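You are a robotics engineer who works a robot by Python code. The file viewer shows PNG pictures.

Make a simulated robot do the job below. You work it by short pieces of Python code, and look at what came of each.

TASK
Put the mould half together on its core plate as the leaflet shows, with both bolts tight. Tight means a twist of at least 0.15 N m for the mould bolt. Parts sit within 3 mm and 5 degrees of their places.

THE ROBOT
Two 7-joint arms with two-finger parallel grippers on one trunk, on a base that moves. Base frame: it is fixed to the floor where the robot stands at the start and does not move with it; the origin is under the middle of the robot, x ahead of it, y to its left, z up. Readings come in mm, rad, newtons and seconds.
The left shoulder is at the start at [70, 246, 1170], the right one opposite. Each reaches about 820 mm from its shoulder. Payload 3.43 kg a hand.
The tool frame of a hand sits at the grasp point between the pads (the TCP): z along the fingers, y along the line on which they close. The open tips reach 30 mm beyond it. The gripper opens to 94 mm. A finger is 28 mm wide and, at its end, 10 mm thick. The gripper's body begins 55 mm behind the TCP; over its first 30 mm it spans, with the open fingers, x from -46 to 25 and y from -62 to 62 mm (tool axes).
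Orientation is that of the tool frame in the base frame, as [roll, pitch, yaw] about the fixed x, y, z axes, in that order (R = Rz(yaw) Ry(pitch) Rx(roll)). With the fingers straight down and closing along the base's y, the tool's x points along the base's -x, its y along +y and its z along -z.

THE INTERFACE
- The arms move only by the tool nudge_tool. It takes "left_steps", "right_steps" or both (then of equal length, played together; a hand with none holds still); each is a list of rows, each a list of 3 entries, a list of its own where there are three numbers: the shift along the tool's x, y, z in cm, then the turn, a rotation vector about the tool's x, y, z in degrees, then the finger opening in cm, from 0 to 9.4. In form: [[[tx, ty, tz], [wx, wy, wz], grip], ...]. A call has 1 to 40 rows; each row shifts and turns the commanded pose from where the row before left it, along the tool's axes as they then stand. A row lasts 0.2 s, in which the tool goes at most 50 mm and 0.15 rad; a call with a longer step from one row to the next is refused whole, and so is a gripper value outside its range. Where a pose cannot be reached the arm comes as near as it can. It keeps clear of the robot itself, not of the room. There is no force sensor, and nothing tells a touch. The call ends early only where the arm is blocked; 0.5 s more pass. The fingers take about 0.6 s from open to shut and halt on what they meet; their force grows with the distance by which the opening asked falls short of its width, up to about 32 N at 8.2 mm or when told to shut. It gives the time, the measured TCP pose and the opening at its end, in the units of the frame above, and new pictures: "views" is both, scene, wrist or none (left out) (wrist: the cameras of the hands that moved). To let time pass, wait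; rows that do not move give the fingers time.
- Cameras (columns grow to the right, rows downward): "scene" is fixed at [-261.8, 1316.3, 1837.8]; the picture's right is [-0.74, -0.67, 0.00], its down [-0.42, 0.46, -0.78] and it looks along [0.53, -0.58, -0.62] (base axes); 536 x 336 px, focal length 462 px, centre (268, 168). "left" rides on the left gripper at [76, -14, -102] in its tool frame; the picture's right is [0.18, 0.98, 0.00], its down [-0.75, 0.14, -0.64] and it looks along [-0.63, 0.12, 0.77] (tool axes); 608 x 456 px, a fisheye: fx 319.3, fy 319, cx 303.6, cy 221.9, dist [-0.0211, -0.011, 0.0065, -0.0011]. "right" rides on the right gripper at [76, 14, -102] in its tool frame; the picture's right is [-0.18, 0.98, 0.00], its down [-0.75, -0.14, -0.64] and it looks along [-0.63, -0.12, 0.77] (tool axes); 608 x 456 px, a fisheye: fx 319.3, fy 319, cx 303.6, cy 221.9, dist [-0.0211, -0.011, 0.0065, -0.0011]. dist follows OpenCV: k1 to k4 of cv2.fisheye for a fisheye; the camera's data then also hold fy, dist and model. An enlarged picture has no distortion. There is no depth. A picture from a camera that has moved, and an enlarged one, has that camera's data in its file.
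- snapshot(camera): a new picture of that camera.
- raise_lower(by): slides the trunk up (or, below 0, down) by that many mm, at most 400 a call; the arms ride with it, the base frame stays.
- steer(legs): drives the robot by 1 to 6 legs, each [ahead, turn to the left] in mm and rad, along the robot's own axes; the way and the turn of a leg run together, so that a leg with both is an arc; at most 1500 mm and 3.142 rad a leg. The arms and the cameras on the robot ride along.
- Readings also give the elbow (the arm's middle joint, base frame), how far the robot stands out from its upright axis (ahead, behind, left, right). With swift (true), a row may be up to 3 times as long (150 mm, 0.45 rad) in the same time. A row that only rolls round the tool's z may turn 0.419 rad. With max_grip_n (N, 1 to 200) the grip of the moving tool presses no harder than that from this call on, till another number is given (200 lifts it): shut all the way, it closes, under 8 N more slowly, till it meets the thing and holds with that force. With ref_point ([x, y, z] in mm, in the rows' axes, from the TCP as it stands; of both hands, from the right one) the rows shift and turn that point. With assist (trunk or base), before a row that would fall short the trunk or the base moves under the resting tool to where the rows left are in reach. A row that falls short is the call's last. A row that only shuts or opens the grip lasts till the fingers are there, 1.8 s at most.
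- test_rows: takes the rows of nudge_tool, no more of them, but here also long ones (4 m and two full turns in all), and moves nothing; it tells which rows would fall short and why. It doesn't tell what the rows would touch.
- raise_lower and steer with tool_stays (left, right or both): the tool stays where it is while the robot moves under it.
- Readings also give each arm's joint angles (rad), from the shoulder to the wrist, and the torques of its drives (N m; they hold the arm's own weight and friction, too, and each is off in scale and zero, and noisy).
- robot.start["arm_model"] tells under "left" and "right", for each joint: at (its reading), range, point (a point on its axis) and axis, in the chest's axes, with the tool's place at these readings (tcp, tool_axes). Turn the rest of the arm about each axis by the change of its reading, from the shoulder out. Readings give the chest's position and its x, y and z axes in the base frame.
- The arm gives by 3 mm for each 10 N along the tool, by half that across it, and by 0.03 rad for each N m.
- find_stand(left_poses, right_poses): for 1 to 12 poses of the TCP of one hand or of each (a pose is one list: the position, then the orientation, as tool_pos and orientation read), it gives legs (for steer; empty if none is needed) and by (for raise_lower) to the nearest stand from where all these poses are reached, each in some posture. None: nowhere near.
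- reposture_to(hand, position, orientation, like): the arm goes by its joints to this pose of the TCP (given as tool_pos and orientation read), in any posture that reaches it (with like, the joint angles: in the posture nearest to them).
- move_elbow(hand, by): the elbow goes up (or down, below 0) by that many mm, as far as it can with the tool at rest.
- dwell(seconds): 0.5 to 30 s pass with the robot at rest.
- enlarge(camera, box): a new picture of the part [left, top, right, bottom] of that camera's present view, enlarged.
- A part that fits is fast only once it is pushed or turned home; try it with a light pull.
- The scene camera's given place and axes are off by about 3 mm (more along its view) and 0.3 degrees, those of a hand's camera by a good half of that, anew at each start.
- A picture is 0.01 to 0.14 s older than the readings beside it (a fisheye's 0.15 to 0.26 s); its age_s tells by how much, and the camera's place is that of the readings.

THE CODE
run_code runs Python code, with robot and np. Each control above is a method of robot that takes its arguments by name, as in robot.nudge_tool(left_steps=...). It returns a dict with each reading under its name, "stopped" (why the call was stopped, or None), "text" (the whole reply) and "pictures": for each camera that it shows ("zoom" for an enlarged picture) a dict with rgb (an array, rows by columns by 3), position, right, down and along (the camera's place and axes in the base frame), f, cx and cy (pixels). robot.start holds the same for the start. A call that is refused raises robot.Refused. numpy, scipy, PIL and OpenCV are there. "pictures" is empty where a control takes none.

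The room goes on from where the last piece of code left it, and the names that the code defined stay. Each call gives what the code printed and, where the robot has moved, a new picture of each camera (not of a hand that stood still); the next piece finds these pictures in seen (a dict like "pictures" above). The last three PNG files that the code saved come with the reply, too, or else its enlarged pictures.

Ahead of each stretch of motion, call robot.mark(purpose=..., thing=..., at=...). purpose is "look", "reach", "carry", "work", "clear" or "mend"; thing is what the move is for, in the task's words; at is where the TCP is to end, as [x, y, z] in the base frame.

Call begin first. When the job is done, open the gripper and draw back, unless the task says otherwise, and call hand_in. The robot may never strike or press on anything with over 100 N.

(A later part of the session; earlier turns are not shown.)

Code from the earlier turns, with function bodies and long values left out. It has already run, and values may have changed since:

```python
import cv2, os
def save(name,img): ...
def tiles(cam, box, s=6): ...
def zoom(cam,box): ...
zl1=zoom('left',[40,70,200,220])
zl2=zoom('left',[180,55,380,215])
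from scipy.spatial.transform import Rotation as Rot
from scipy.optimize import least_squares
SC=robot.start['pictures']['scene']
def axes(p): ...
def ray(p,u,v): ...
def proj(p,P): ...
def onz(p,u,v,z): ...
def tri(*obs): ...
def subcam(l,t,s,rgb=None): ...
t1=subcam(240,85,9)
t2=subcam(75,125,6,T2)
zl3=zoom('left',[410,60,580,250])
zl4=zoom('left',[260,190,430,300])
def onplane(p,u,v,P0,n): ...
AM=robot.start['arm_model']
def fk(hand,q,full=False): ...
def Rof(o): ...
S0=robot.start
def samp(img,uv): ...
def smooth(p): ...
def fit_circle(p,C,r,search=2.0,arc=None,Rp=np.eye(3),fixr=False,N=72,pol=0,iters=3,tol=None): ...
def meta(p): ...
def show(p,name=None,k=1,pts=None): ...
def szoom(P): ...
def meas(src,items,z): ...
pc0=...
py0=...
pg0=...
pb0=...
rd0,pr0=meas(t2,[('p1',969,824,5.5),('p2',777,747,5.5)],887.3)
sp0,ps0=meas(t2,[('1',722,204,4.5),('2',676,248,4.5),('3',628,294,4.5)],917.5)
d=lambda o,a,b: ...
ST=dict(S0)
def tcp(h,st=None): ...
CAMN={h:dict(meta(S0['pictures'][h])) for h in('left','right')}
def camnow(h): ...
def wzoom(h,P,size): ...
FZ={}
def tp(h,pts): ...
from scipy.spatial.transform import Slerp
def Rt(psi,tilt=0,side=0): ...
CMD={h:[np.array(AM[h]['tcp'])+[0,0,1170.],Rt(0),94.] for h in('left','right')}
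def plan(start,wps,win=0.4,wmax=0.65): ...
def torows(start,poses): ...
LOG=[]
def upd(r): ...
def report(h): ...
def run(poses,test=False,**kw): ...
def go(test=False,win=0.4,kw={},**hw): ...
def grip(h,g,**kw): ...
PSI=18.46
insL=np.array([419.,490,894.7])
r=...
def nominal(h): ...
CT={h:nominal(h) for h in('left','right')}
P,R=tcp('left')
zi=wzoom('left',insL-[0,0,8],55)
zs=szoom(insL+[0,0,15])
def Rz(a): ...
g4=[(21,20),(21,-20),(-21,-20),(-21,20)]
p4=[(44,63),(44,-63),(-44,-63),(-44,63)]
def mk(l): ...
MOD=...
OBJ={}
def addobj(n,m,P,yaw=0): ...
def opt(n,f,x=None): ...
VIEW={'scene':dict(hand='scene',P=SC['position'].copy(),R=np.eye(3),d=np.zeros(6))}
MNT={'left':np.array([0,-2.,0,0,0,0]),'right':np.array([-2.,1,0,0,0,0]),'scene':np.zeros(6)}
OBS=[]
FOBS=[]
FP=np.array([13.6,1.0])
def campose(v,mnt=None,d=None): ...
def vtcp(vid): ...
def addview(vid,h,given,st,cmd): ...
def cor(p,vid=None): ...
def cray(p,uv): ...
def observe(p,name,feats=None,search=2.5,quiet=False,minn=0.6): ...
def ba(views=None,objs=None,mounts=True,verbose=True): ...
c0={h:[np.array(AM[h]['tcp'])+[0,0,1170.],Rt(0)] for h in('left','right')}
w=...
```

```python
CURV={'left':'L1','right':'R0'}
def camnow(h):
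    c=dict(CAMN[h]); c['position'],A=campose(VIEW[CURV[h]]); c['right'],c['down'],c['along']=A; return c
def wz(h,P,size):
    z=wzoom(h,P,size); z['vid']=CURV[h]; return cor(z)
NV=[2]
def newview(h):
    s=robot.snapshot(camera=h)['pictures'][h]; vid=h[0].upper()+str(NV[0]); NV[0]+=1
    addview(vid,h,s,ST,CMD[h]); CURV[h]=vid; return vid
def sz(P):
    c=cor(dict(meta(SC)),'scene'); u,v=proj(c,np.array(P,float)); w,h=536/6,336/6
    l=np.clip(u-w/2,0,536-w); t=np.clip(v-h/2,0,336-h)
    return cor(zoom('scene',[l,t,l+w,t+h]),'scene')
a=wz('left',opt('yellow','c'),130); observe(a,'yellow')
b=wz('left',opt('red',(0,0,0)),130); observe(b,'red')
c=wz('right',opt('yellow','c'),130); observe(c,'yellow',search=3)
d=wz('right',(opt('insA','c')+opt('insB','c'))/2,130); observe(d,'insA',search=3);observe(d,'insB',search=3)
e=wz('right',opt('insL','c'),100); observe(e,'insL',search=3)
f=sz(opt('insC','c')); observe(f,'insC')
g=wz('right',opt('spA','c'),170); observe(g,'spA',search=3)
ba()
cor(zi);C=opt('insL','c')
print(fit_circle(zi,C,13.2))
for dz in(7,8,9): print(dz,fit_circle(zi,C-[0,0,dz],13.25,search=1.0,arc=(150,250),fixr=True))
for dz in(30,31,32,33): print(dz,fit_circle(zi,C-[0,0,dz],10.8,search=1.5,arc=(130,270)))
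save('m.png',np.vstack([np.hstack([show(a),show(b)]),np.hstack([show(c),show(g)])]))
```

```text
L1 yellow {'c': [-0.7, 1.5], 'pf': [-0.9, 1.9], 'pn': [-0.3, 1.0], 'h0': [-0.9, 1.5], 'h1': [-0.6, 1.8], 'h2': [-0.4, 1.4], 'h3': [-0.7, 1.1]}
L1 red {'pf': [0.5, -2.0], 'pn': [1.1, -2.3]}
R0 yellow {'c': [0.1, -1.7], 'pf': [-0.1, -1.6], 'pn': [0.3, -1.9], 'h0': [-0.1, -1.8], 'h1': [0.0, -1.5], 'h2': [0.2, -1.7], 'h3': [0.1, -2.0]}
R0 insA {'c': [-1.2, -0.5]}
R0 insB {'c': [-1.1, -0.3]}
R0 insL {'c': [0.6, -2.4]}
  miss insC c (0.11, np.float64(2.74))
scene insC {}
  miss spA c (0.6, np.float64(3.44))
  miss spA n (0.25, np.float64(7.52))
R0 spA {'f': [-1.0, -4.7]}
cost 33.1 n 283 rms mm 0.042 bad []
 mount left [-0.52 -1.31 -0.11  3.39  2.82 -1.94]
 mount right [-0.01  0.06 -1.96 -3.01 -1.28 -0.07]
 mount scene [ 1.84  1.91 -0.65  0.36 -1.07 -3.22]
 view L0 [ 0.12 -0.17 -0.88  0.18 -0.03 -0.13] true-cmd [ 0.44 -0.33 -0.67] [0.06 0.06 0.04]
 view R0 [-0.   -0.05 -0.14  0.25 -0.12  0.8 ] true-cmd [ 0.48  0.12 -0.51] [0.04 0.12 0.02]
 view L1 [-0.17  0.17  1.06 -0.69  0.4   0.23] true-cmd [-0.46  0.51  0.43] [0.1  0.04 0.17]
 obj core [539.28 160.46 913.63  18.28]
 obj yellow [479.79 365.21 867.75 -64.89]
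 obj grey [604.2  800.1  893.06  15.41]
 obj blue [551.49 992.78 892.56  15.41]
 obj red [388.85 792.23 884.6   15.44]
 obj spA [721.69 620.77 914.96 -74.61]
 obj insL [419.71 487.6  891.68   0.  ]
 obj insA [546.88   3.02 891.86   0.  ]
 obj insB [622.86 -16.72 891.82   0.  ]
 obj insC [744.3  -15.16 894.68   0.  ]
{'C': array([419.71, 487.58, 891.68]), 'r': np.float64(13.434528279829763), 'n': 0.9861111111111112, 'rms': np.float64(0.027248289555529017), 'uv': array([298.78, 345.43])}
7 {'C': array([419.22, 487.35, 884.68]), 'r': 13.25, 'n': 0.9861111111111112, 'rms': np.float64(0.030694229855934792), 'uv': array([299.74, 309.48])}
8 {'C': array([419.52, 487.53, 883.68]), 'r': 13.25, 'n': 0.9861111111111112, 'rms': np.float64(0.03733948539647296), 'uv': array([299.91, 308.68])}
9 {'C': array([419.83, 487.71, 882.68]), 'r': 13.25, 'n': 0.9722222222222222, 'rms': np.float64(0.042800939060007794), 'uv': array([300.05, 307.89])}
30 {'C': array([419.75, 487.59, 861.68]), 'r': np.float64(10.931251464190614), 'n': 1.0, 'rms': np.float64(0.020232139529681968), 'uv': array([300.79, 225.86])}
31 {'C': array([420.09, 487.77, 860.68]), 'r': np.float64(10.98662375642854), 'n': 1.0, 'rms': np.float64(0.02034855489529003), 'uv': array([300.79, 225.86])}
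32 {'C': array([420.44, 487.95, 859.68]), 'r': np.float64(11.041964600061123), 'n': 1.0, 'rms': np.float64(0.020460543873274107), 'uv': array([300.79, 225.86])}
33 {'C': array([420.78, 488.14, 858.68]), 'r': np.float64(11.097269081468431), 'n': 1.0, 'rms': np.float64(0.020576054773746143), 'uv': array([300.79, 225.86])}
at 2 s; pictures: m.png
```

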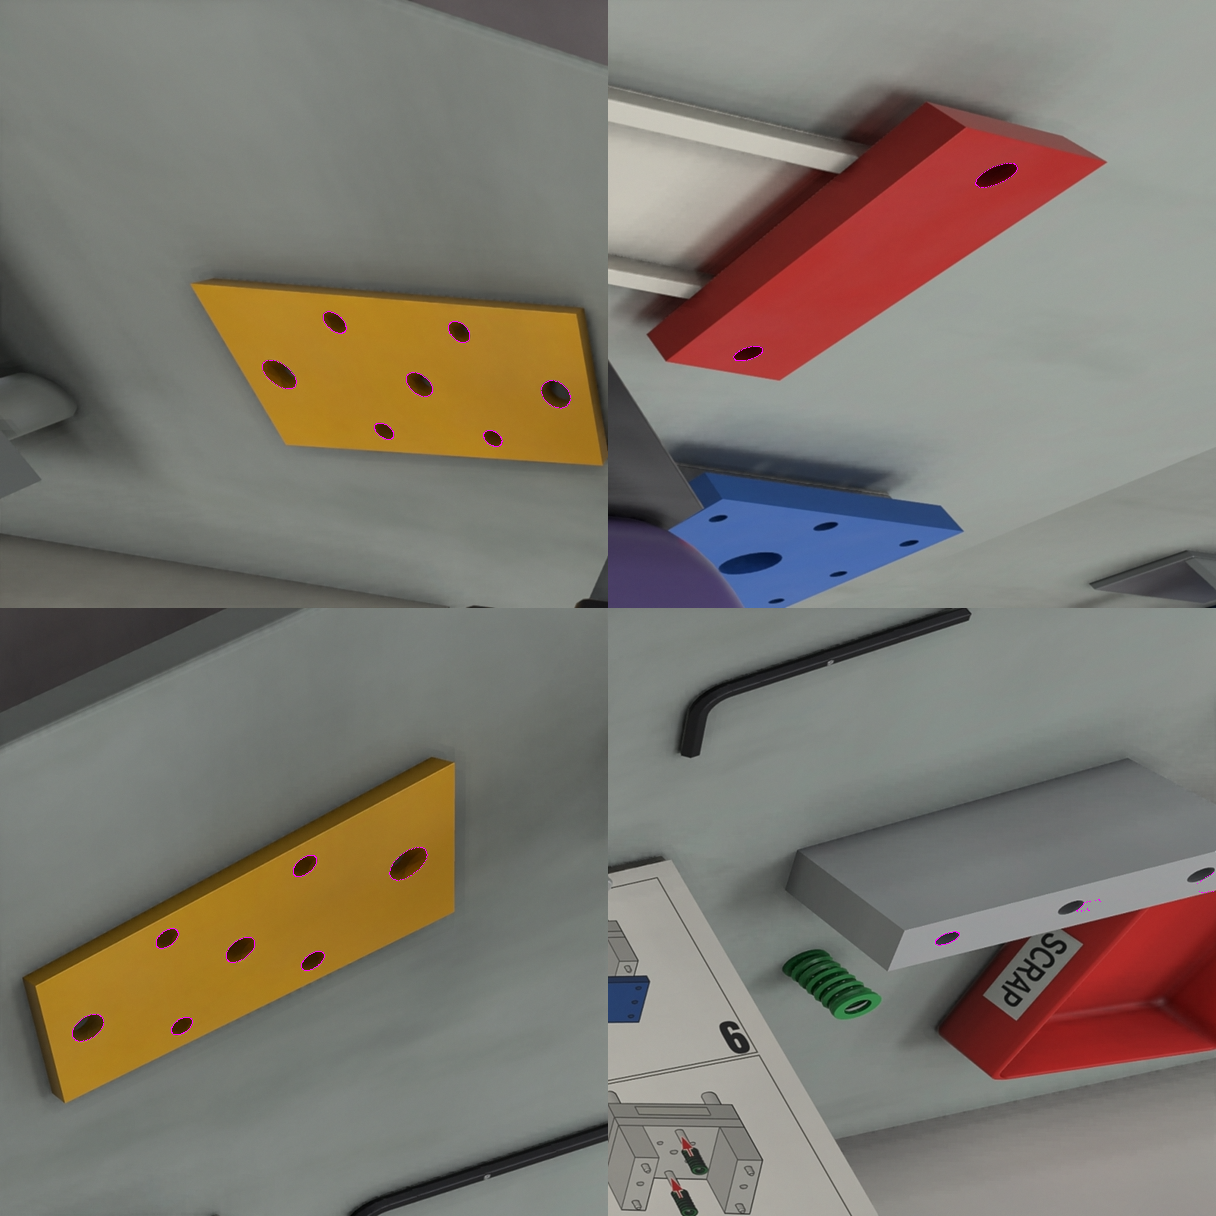

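```python
def off(h):
    v=VIEW[CURV[h]]; return vtcp(CURV[h])[0]-v['raw']['cmd'][0]
tgt=opt('insL','c')+[0,0,23]-off('left')
robot.mark(purpose='reach',thing='core insert',at=tgt.tolist())
go(left=[(tgt+[0,0,14],None,40,100),(tgt,None,36,60),(None,None,18,50,0.4),(None,None,18,50,0.3)])
newview('left')
zi=wz('left',opt('insL','c')-[0,0,8],60)
C=opt('insL','c');q=fit_circle(zi,C,3.27);P,R=vtcp(CURV['left']);print(q,R.T@(q['C']-P))
q=fit_circle(zi,C,13.43);print(q,R.T@(q['C']-P))
q=fit_circle(zi,C-[0,0,30],10.93,arc=(130,270));print(q,R.T@(q['C']-P))
show(zi,'m.png',k=2);
```

```text
left tcp [420.5 487.7 914.7] cmd [420.17 487.08 914.25] d [0.33 0.62 0.45] drot [ 0.12 -0.08  0.02] w 25.2 
  q [2.327, 0.112, -0.644, 1.82, 0.845, -0.791, -0.536] elbow [297.3, 295.6, 1347.3] tq [13.0, -3.38, -2.21, -2.72, 0.03, 0.07, -0.1] chest [-0.4, -0.2, 1170.3] t 5.0
{'C': array([419.22, 487.39, 891.68]), 'r': np.float64(3.2947131572886543), 'n': 1.0, 'rms': np.float64(0.01114137457629337), 'uv': array([303.71, 355.67])} [ 0.94  0.04 22.96]
{'C': array([419.22, 487.39, 891.68]), 'r': np.float64(13.539400658693971), 'n': 0.6944444444444444, 'rms': np.float64(0.03797607553320749), 'uv': array([303.7 , 355.65])} [ 0.94  0.04 22.96]
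{'C': array([419.18, 487.35, 861.68]), 'r': np.float64(11.003058935490325), 'n': 1.0, 'rms': np.float64(0.022090998641145845), 'uv': array([301.32, 217.65])} [ 1.03 -0.05 52.96]
at 5 s; pictures: scene, left, m.png
```

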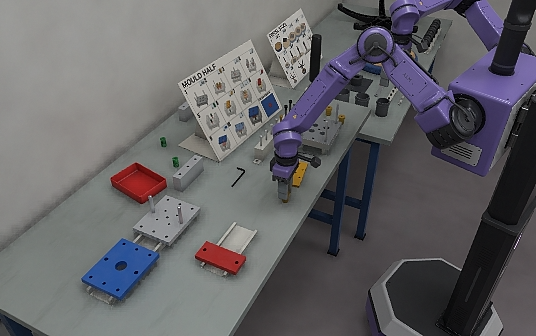

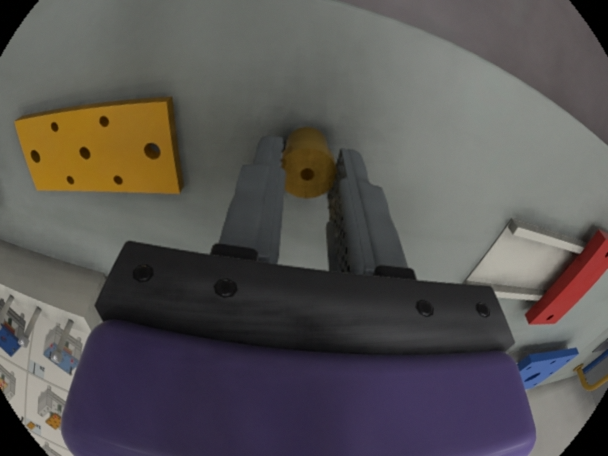

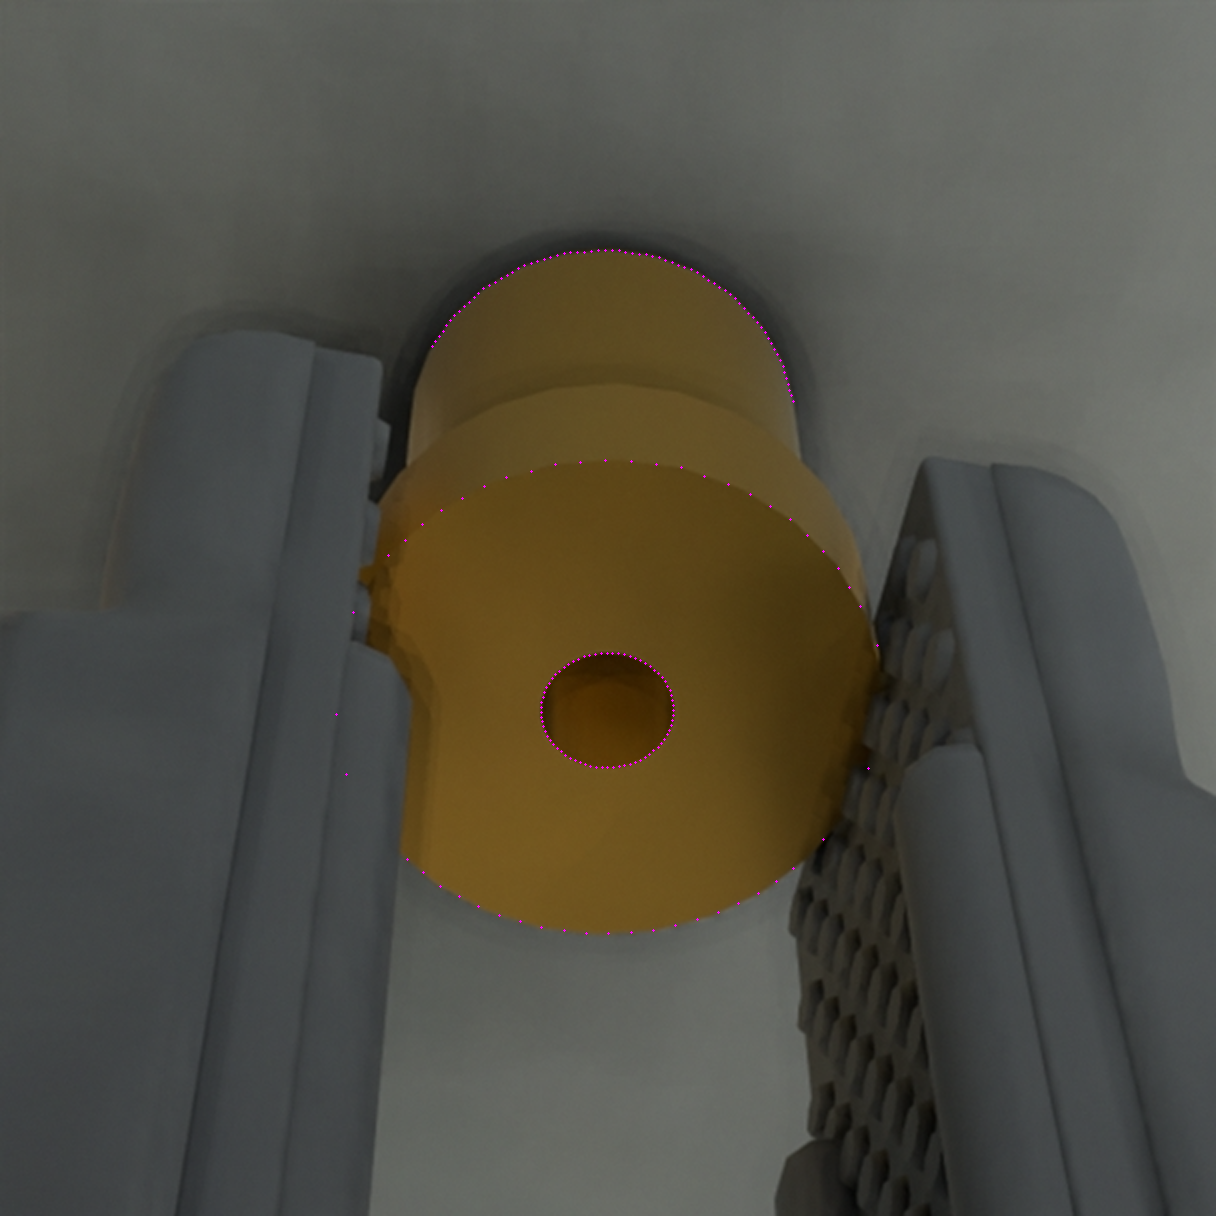

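```python
a=wz('left',opt('yellow','c'),130); observe(a,'yellow')
ba()
cor(zi);C=opt('insL','c');P,R=vtcp(CURV['left'])
for dz,r,arc in((0,13.43,None),(0,3.27,None),(30,10.93,(130,270))):
    q=fit_circle(zi,C-[0,0,dz],r,arc=arc);print(q['r'],R.T@(q['C']-P))
hov=opt('core','h0')+[0,0,53+8]
P0=CMD['left'][0]
w=[(P0+[0,0,60],None,None,150),([P0[0]+30,P0[1]-80,1070],None,None,220),([hov[0],hov[1]+20,1075],None,None,220),(hov+[0,0,65],None,None,150),(hov,None,None,100)]
r=go(left=w,test=True)
if 'every row' in r['text']:
    robot.mark(purpose='carry',thing='core insert',at=(hov-[0,0,30]).tolist())
    r=go(left=w); newview('left')
    a=wz('left',opt('core','c'),150); observe(a,'core'); show(a,'m.png',k=2)
```

```text
L2 yellow {'c': [0.1, -0.5], 'pf': [0.3, -0.8], 'pn': [-0.0, -0.3], 'h0': [0.3, -0.6], 'h1': [0.1, -0.7], 'h2': [-0.1, -0.5], 'h3': [0.2, -0.4]}
cost 34.4 n 303 rms mm 0.041 bad []
 mount left [-0.55 -1.35 -0.07  3.17  2.88 -2.07]
 mount right [-0.01  0.05 -1.96 -3.04 -1.25 -0.1 ]
 mount scene [ 1.85  1.75 -0.59  0.35 -1.01 -3.2 ]
 view L0 [ 0.05 -0.22 -0.8  -0.07 -0.06 -0.25] true-cmd [ 0.38 -0.39 -0.59] [0.05 0.05 0.03]
 view R0 [-0.02 -0.05 -0.1   0.25 -0.1   0.82] true-cmd [ 0.46  0.12 -0.46] [0.04 0.12 0.02]
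 view L1 [-0.25  0.1   1.17 -0.92  0.33  0.12] true-cmd [-0.54  0.44  0.54] [0.08 0.04 0.16]
 view L2 [ 0.17  0.13 -0.25  0.5   0.2   0.28] true-cmd [0.11 0.65 0.14] [ 0.16 -0.01  0.08]
 obj core [539.18 160.45 913.77  18.28]
 obj yellow [479.7  365.15 867.87 -64.89]
 obj grey [604.18 799.95 893.07  15.41]
 obj blue [551.41 992.65 892.63  15.41]
 obj red [388.78 792.11 884.69  15.44]
 obj spA [721.57 620.69 915.05 -74.61]
 obj insL [419.64 487.52 891.8    0.  ]
 obj insA [546.77   3.04 892.     0.  ]
 obj insB [622.73 -16.68 891.96   0.  ]
 obj insC [744.27 -15.24 894.7    0.  ]
13.495365822014575 [ 1.16 -0.02 22.59]
3.284201268235368 [ 1.16 -0.01 22.59]
10.975674272733052 [ 1.2  -0.09 52.59]
17 rows: every row is in reach
left tcp [553.7 185.7 973.3] cmd [552.85 186.03 974.77] d [ 0.85 -0.33 -1.47] drot [0.09 0.03 0.02] w 24.8 
  q [2.41, -0.206, -0.016, 1.557, 0.482, -1.002, 0.576] elbow [277.5, 188.1, 1359.9] tq [16.7, 2.42, -1.16, -5.2, 0.04, -0.01, -0.09] chest [1.1, 0.3, 1169.3] t 9.0
L3 core {'c': [0.5, 0.4], 'bl': [0.4, 0.8], 'br': [0.6, -0.1], 'h0': [2.5, 1.5], 'h1': [0.7, 0.2], 'h2': [0.3, 0.2], 'h3': [0.3, 0.5]}
at 9 s; pictures: scene, left, m.png
```

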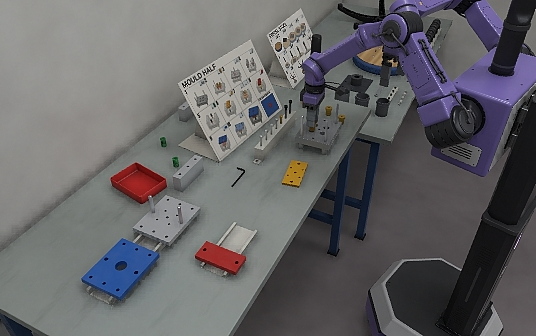

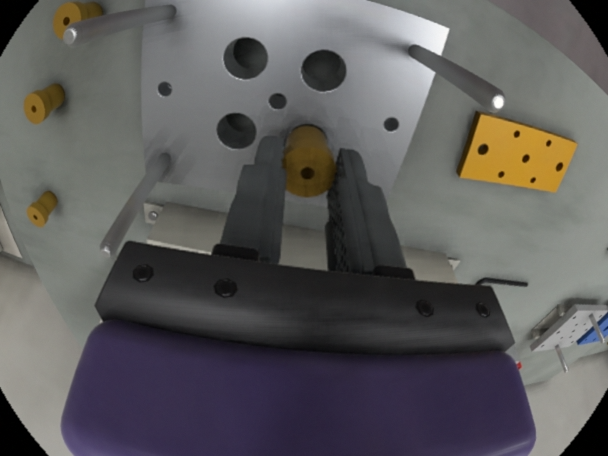

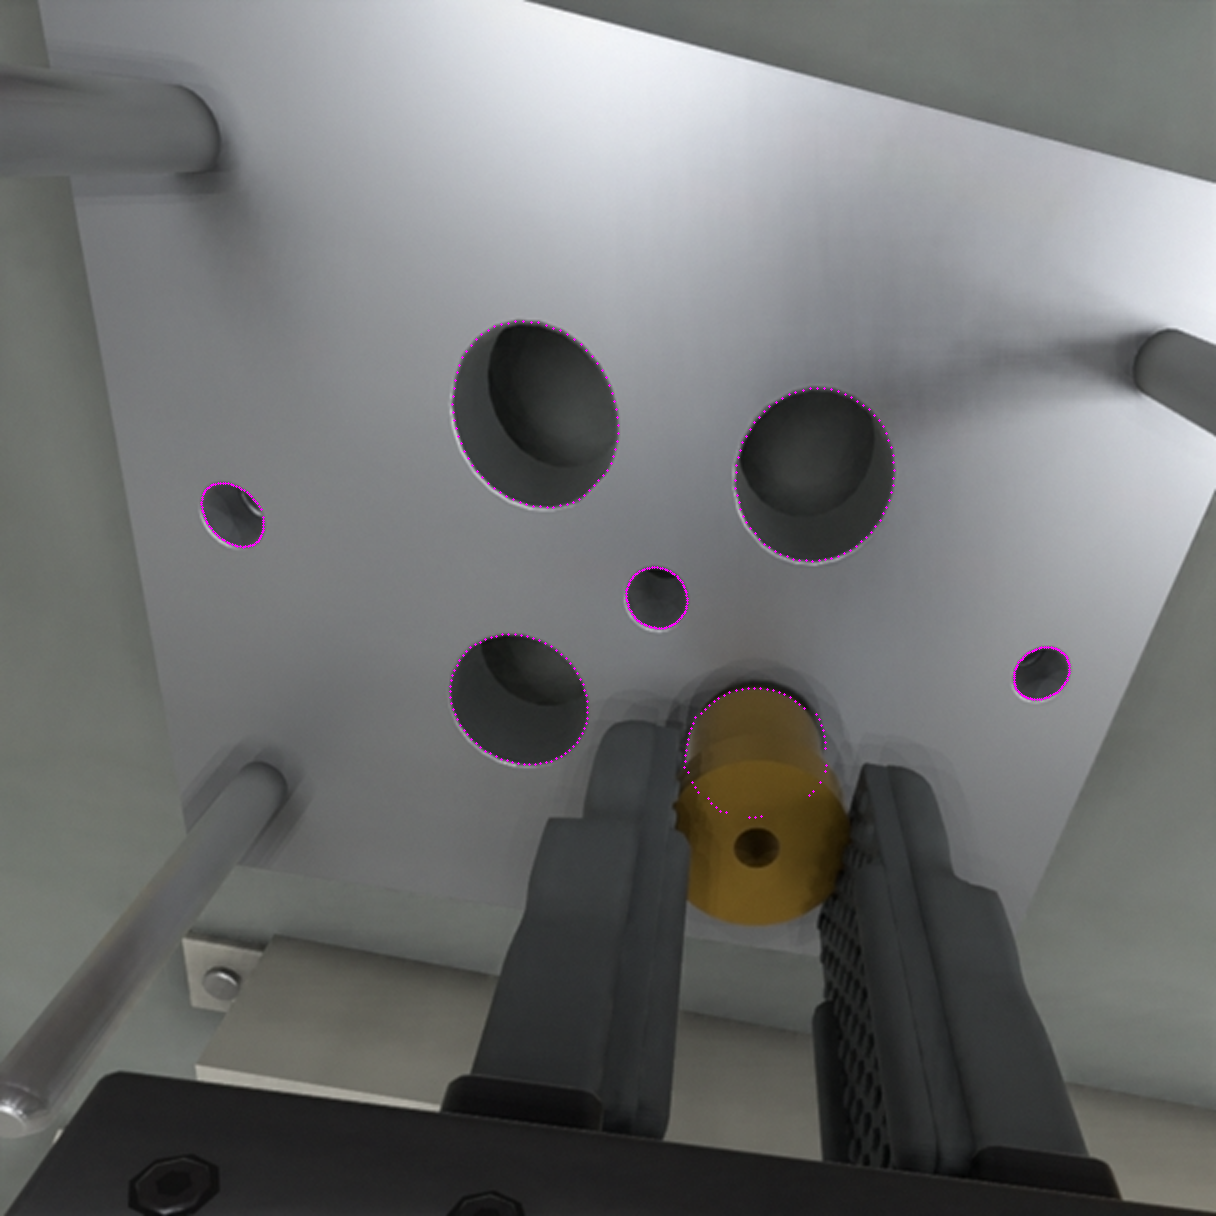

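```python
def drop(v,o,f=None): OBS[:]=[x for x in OBS if not(x['v']==v and x['o']==o and (f is None or x['f'] in f))]
drop('L3','core')
ims=[]
for fs in(['h2','h3','c','h1'],['bl'],['br']):
    a=wz('left',np.mean([opt('core',f) for f in fs],0),85 if len(fs)>1 else 50); q=observe(a,'core',fs,search=1.5); print({k:round(v['r'],2) for k,v in q.items()}); ims.append(show(a))
b=wz('left',opt('yellow','c'),130); observe(b,'yellow')
for n in('insA','insB','insC'):
    b=wz('left',opt(n,'c'),60); observe(b,n)
ba()
def held_insert(h,z0=22.6):
    P,R=vtcp(CURV[h]); zi=wz(h,P+R@[0,0,35],55)
    q1=fit_circle(zi,P+R@[1,0,z0],3.28,search=2.2); q2=fit_circle(zi,q1['C'],13.5,search=1)
    az=np.degrees(np.arctan2(*(zi['position']-P)[[1,0]]))
    q3=fit_circle(zi,q1['C']-[0,0,30],10.97,arc=(az-70,az+70),search=1.2)
    print('r',round(q1['r'],3),round(q2['r'],3),round(q3['r'],3),'top',R.T@(q1['C']-P),'bottom',R.T@(q3['C']-P))
    return q1['C'],q3['C'],zi
top,bot,zi=held_insert('left')
print('err',opt('core','h0')-bot,opt('core','h0')-top)
save('m.png',np.vstack([np.hstack(ims[:2]),np.hstack([ims[2],show(zi)])]))
```

```text
L3 core {'h2': [0.2, 0.1], 'h3': [0.2, 0.4], 'c': [0.6, 0.3], 'h1': [0.7, 0.2]}
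{'h2': np.float64(11.58), 'h3': np.float64(11.53), 'c': np.float64(4.72), 'h1': np.float64(11.36)}
L3 core {'bl': [0.4, 0.8]}
{'bl': np.float64(4.64)}
L3 core {'br': [0.5, -0.1]}
{'br': np.float64(4.59)}
L3 yellow {'c': [0.5, 1.3], 'pf': [0.5, 1.1], 'pn': [0.5, 1.4], 'h0': [0.6, 1.2], 'h1': [0.4, 1.2], 'h2': [0.4, 1.3], 'h3': [0.6, 1.4]}
L3 insA {'c': [0.3, -0.6]}
L3 insB {'c': [0.6, -0.9]}
L3 insC {'c': [0.3, -1.5]}
cost 45.4 n 341 rms mm 0.04 bad []
 mount left [-0.56 -1.35 -0.11  3.34  3.08 -2.39]
 mount right [ 0.04  0.06 -2.01 -3.05 -1.43 -0.13]
 mount scene [ 1.85  1.88 -0.59  0.16 -1.13 -3.26]
 view R0 [ 0.04  0.02  0.02  0.27 -0.17  0.83] true-cmd [ 0.52  0.19 -0.35] [0.04 0.12 0.02]
 view L1 [-0.19  0.08  1.4  -0.9   0.18 -0.22] true-cmd [-0.48  0.43  0.77] [0.09 0.03 0.14]
 view L2 [ 0.24  0.07 -0.08  0.31  0.06  0.2 ] true-cmd [0.18 0.6  0.31] [ 0.15 -0.02  0.08]
 view L3 [-0.17 -0.03 -0.7  -0.2   0.68  1.1 ] true-cmd [ 0.23 -0.48 -1.35] [0.1  0.1  0.08]
 obj core [539.07 160.58 914.29  18.29]
 obj yellow [479.71 365.14 868.21 -64.89]
 obj grey [604.19 799.9  893.37  15.41]
 obj blue [551.46 992.57 892.85  15.41]
 obj red [388.84 792.05 884.9   15.44]
 obj spA [721.55 620.65 915.39 -74.62]
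 obj insL [419.67 487.48 892.1    0.  ]
 obj insA [546.68   3.16 892.47   0.  ]
 obj insB [622.59 -16.55 892.44   0.  ]
 obj insC [746.92 -18.02 892.33   0.  ]
r 3.267 13.449 10.947 top [ 1.82 -0.05 22.6 ] bottom [ 1.75 -0.26 52.6 ]
err [ 1.32  1.33 -6.53] [  1.4    1.2  -36.53]
at 9 s; pictures: m.png
```

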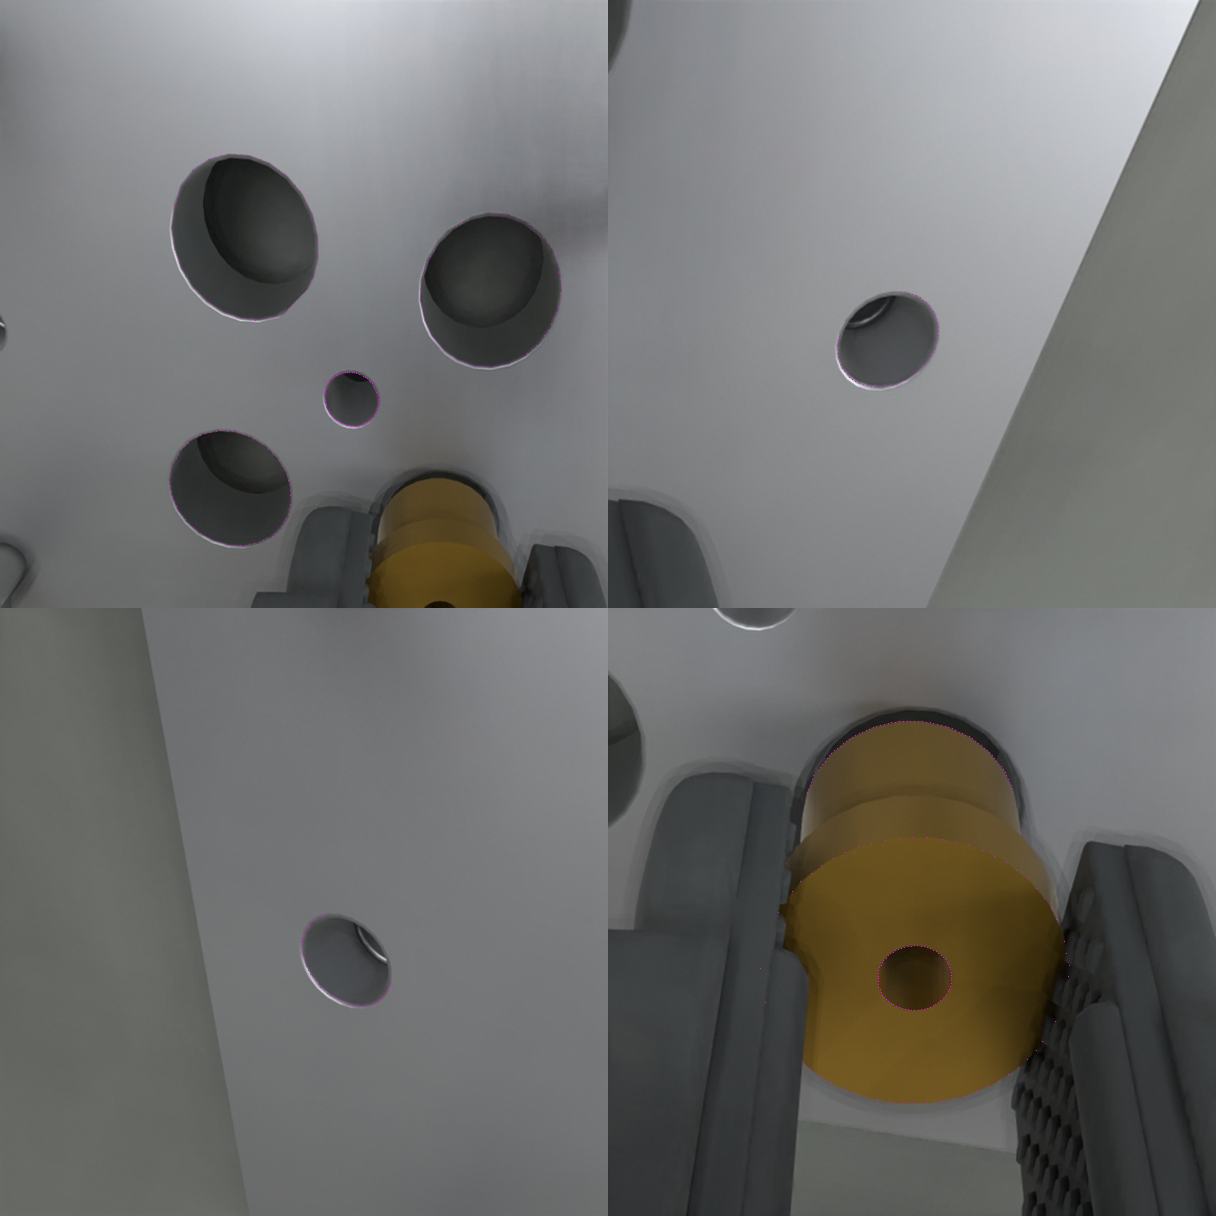

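```python
P0=CMD['left'][0]; d=np.array([1.16,1.28,0])
go(left=[(P0+d+[0,0,-2],None,None,15),(P0+d+[0,0,-10.2],None,None,20)])
def look_core(h,obj='core',feats=None,size=140,search=1.5,full=False):
    newview(h); a=wz(h,opt(obj,(0,0,0)),size); observe(a,obj,feats,search=search)
    ba(views=[CURV[h]],objs=[],mounts=False); return a
a=look_core('left',feats=['h1','h2','h3','c','bl','br'])
top,bot,zi=held_insert('left',22.9)
print('err',opt('core','h0')-top)
save('m.png',np.hstack([show(a),show(zi)]))
```

```text
left tcp [555.9 187.3 964. ] cmd [554.01 187.31 964.57] d [ 1.89 -0.01 -0.57] drot [0.09 0.03 0.02] w 24.8 
  q [2.386, -0.204, -0.019, 1.548, 0.476, -0.984, 0.567] elbow [288.5, 188.2, 1357.7] tq [17.0, 1.61, -0.98, -5.42, 0.03, 0.15, -0.07] chest [1.2, 0.3, 1169.3] t 10.4
L4 core {'h1': [0.1, -0.3], 'h2': [0.1, -0.3], 'h3': [0.1, -0.3], 'c': [0.1, -0.3], 'bl': [0.1, -0.4], 'br': [0.1, -0.2]}
cost 1.5 n 18 rms mm 0.027 bad []
 view L4 [-0.14  0.27  0.15  0.37  0.29 -0.03] true-cmd [ 0.8  -0.25 -0.02] [0.08 0.07 0.02]
r 3.273 13.481 11.778 top [ 1.64 -0.02 22.9 ] bottom [ 0.92 -0.15 52.9 ]
err [ -0.5   -0.39 -27.36]
at 10 s; pictures: scene, left, m.png
```

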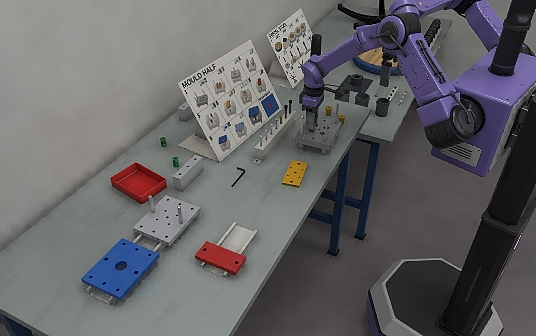

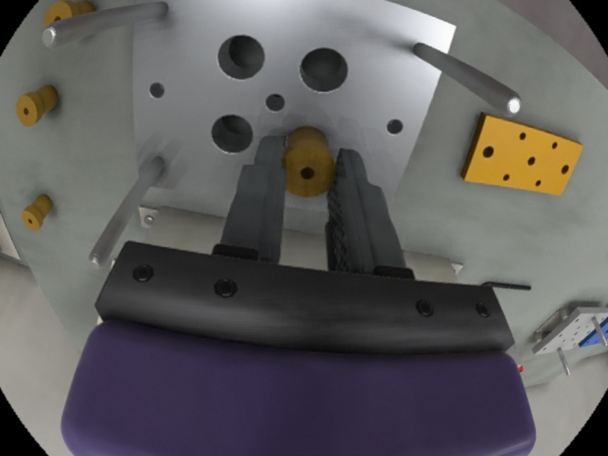

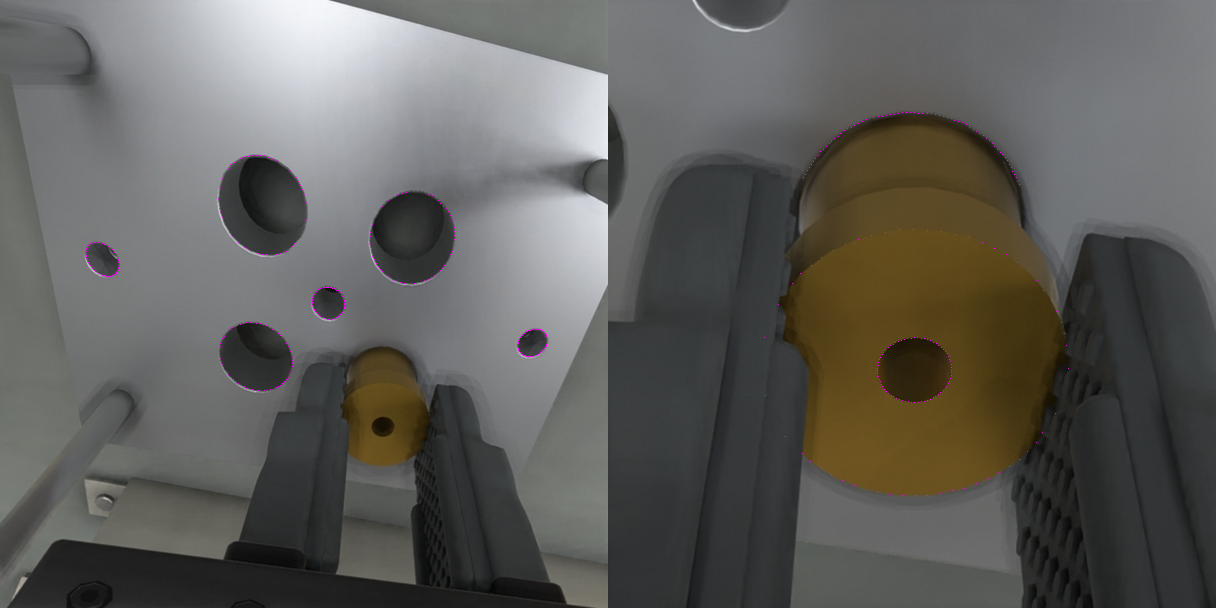

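```python
P0=CMD['left'][0]; d=np.array([-0.4,-0.3,0])
go(left=[(P0+d+[0,0,-3],None,None,15),(P0+d+[0,0,-19.8],None,None,30)])
a=look_core('left',feats=['h1','h2','h3','c','bl','br'])
top,bot,zi=held_insert('left',22.9)
print('err',opt('core','h0')-top)
save('m.png',np.hstack([show(a),show(zi)]))
```

```text
left tcp [553.7 186.6 945.2] cmd [553.61 187.01 944.77] d [ 0.09 -0.41  0.43] drot [0.09 0.03 0.02] w 24.8 
  q [2.346, -0.208, -0.021, 1.546, 0.468, -0.937, 0.552] elbow [295.0, 184.0, 1346.5] tq [16.57, 2.1, -0.76, -4.68, 0.14, 0.01, -0.08] chest [1.1, 0.3, 1169.4] t 11.8
L5 core {'h1': [-1.4, 0.3], 'h2': [-1.0, 0.5], 'h3': [-0.9, 0.1], 'c': [-1.1, 0.2], 'bl': [-0.9, -0.4], 'br': [-1.3, 0.8]}
cost 9.3 n 18 rms mm 0.036 bad []
 view L5 [ 0.67 -0.32  1.18  0.05  0.15  0.09] true-cmd [ 0.81 -0.61  1.42] [0.09 0.07 0.08]
r 3.277 13.492 11.526 top [ 1.63 -0.02 22.9 ] bottom [ 1.42 -0.9  52.9 ]
err [-0.12  0.26 -9.  ]
at 12 s; pictures: scene, left, m.png
```

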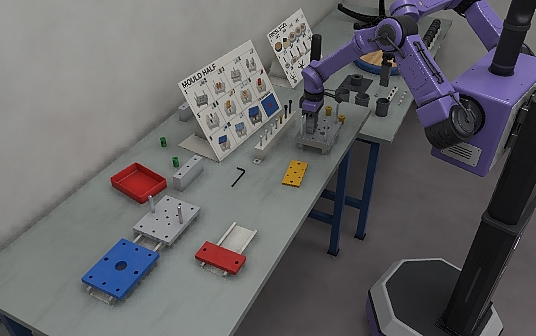

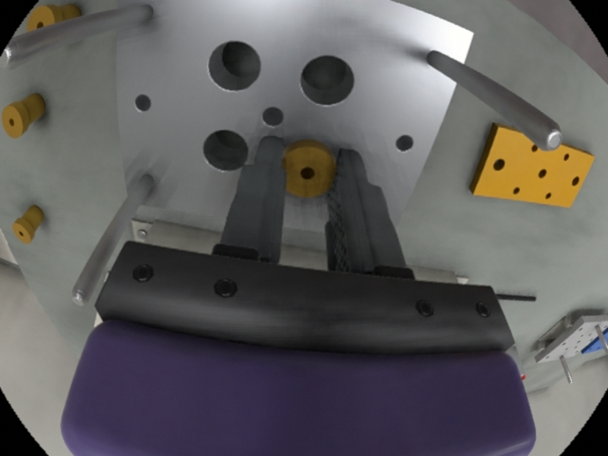

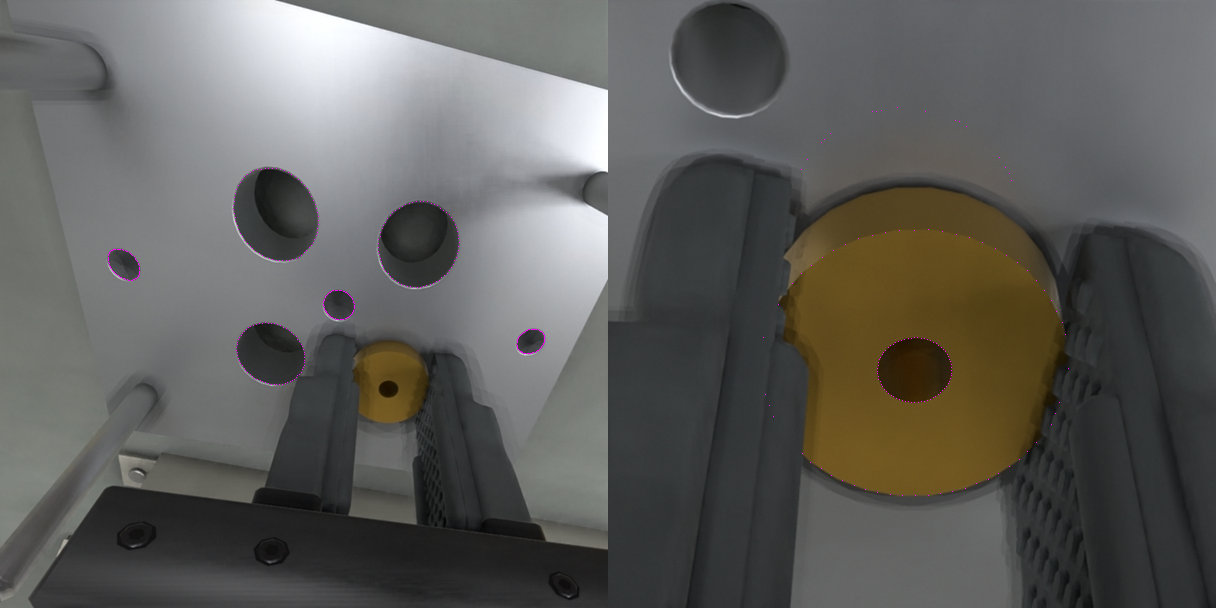

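```python
P0=CMD['left'][0]
w=[(None,None,35,50,0.5),(P0+[0,0,20],None,36,80),(P0+[0,0,105],None,40,200),([470,300,1110],None,44,230),([350,470,1130],Rt(20),44,230)]
r=go(left=w,test=True)
if 'every row' in r['text']:
    robot.mark(purpose='clear',thing='core insert',at=[350,470,1130]); go(left=w)
def ik(h,P,R,chest,hd,q0=None,ew=0.002):
    Rc=Rz(hd); Pl=Rc.T@(np.array(P,float)-chest); Rl=Rc.T@R; rg=np.array(AM[h]['range'])
    q0=np.array(q0 if q0 is not None else ST[h+'_joint angles'])
    def f(q):
        p,r=fk(h,q); return np.r_[(p-Pl)/100,Rot.from_matrix(r.T@Rl).as_rotvec(),ew*(q-q0)]
    s=least_squares(f,np.clip(q0,rg[:,0]+.06,rg[:,1]-.06),bounds=(rg[:,0]+.05,rg[:,1]-.05))
    p,r,pts=fk(h,s.x,True); return s.x,np.linalg.norm(s.fun[:6]),chest+Rc@pts[3],np.linalg.norm(pts[5]-pts[1])
TA=15.42; NT=lambda P:(Rz(-TA)@np.array(P,float))[:2]; XY=lambda n,t,z=0:Rz(TA)@np.array([n,t,z],float)
sc=cor(dict(t2),'scene'); sc['f'],sc['cx'],sc['cy']=t2['f'],t2['cx'],t2['cy']
addobj('spr1','point',onz(sc,602,201,897)); addobj('spr2','point',onz(sc,527,82,897))
tasks=[('left','grey',opt('grey',(-50,0,35)),Rt(105)),('left','greyP',opt('core',(-50,0,140)),Rt(108)),('left','spA',opt('spA',(0,0,0)),Rt(105)),('left','spP',opt('core',(0,63,140)),Rt(18)),
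('left','spr1',opt('spr1',(0,0,10)),Rt(15)),('left','spr2',opt('spr2',(0,0,10)),Rt(15)),('left','spr2t',opt('spr2',(0,0,10)),Rt(5,15)),('left','red',opt('red',(0,0,15)),Rt(15)),('left','blue',opt('blue',(-35,0,15)),Rt(105)),('left','yel',opt('yellow',(0,0,25)),Rt(-65)),
('right','yel',opt('yellow',(0,0,25)),Rt(115)),('right','A',opt('insA',(0,0,23)),Rt(18)),('right','C',opt('insC',(0,0,23)),Rt(18)),('right','core',opt('core',(-21,-20,31)),Rt(18)),('right','coreH',opt('core',(0,-63,220)),Rt(18)),('right','pin1',[628,374,975],Rt(18))]
for c,hd in(((229,309,1260.),-9.6),):
  for h,n,P,R in tasks:
    q,e,el,dd=ik(h,P,R,np.array(c),hd); print(h,n,q,round(e,3),el.round(),round(dd))
z=cor(dict(meta(S0['pictures']['left']),rgb=S0['pictures']['left']['rgb']),'L0')
save('m.png',cv2.resize(z['rgb'][200:400,440:608],None,fx=4,fy=4,interpolation=cv2.INTER_CUBIC))
```

```text
16 rows: every row is in reach
left tcp [ 350.1  470.6 1129.8] cmd [ 350.  470. 1130.] d [ 0.1  0.6 -0.2] drot [-0.19 -0.07  0.03] w 44.4 
  q [2.934, -0.119, -0.792, 2.002, 0.621, -1.285, -0.19] elbow [150.7, 233.4, 1448.3] tq [8.1, -4.53, -1.38, -5.39, -0.08, 0.11, -0.07] chest [0.0, -0.4, 1170.7] t 15.6
left grey [ 2.36  0.45 -0.83  2.12  1.16 -0.42  0.21] 0.0 [ 552.  651. 1425.] 358
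left greyP [ 2.71 -0.35  0.89  1.98  0.28 -0.6   2.95] 0.245 [ 443.  399. 1492.] 395
left spA [ 2.09 -0.12 -0.5   1.87  1.23 -0.65  1.01] 0.0 [ 596.  476. 1381.] 421
left spP [ 2.83 -0.35  0.83  2.09  0.17 -0.69  1.56] 0.0 [ 417.  405. 1506.] 367
left spr1 [ 1.99 -0.   -0.41  1.49  0.86 -0.74 -0.11] 0.0 [ 613.  505. 1352.] 499
left spr2 [ 1.58  0.06 -0.47  0.57  0.89 -1.26  0.43] 0.0 [ 628.  523. 1235.] 615
left spr2t [ 1.78 -0.04 -0.42  1.05  0.85 -0.68 -0.11] 0.0 [ 624.  494. 1295.] 570
left red [ 1.84  0.48 -0.98  2.31  2.19 -1.03 -2.14] 0.0 [ 602.  654. 1310.] 308
left blue [ 2.27  0.92 -1.01  1.46  0.87 -0.77  0.42] 0.0 [ 508.  760. 1348.] 505
left yel [ 2.27 -0.35  0.51  2.4   0.77  0.27 -1.28] 0.0 [ 537.  392. 1413.] 286
right yel [ 1.95 -0.35  0.86  2.01  1.11  0.69 -2.95] 0.217 [ 526.  131. 1341.] 386
right A [ 1.79  1.13  0.82  2.22  0.94  1.27 -2.85] 0.0 [ 357. -219. 1271.] 333
right C [ 1.88  0.51  0.63  1.52  1.57  0.91 -2.95] 0.163 [ 488. -112. 1318.] 494
right core [ 1.76  0.73  0.96  2.32  0.96  1.32 -2.4 ] 0.0 [ 455. -157. 1286.] 307
right coreH [ 2.11  0.94  1.26  2.3   1.34  1.76 -2.88] 0.0 [ 390. -188. 1351.] 312
right pin1 [ 1.66 -0.12  1.23  1.49  1.27  1.45 -2.47] 0.0 [ 547.   67. 1275.] 499
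at 16 s; pictures: scene, left, m.png
```

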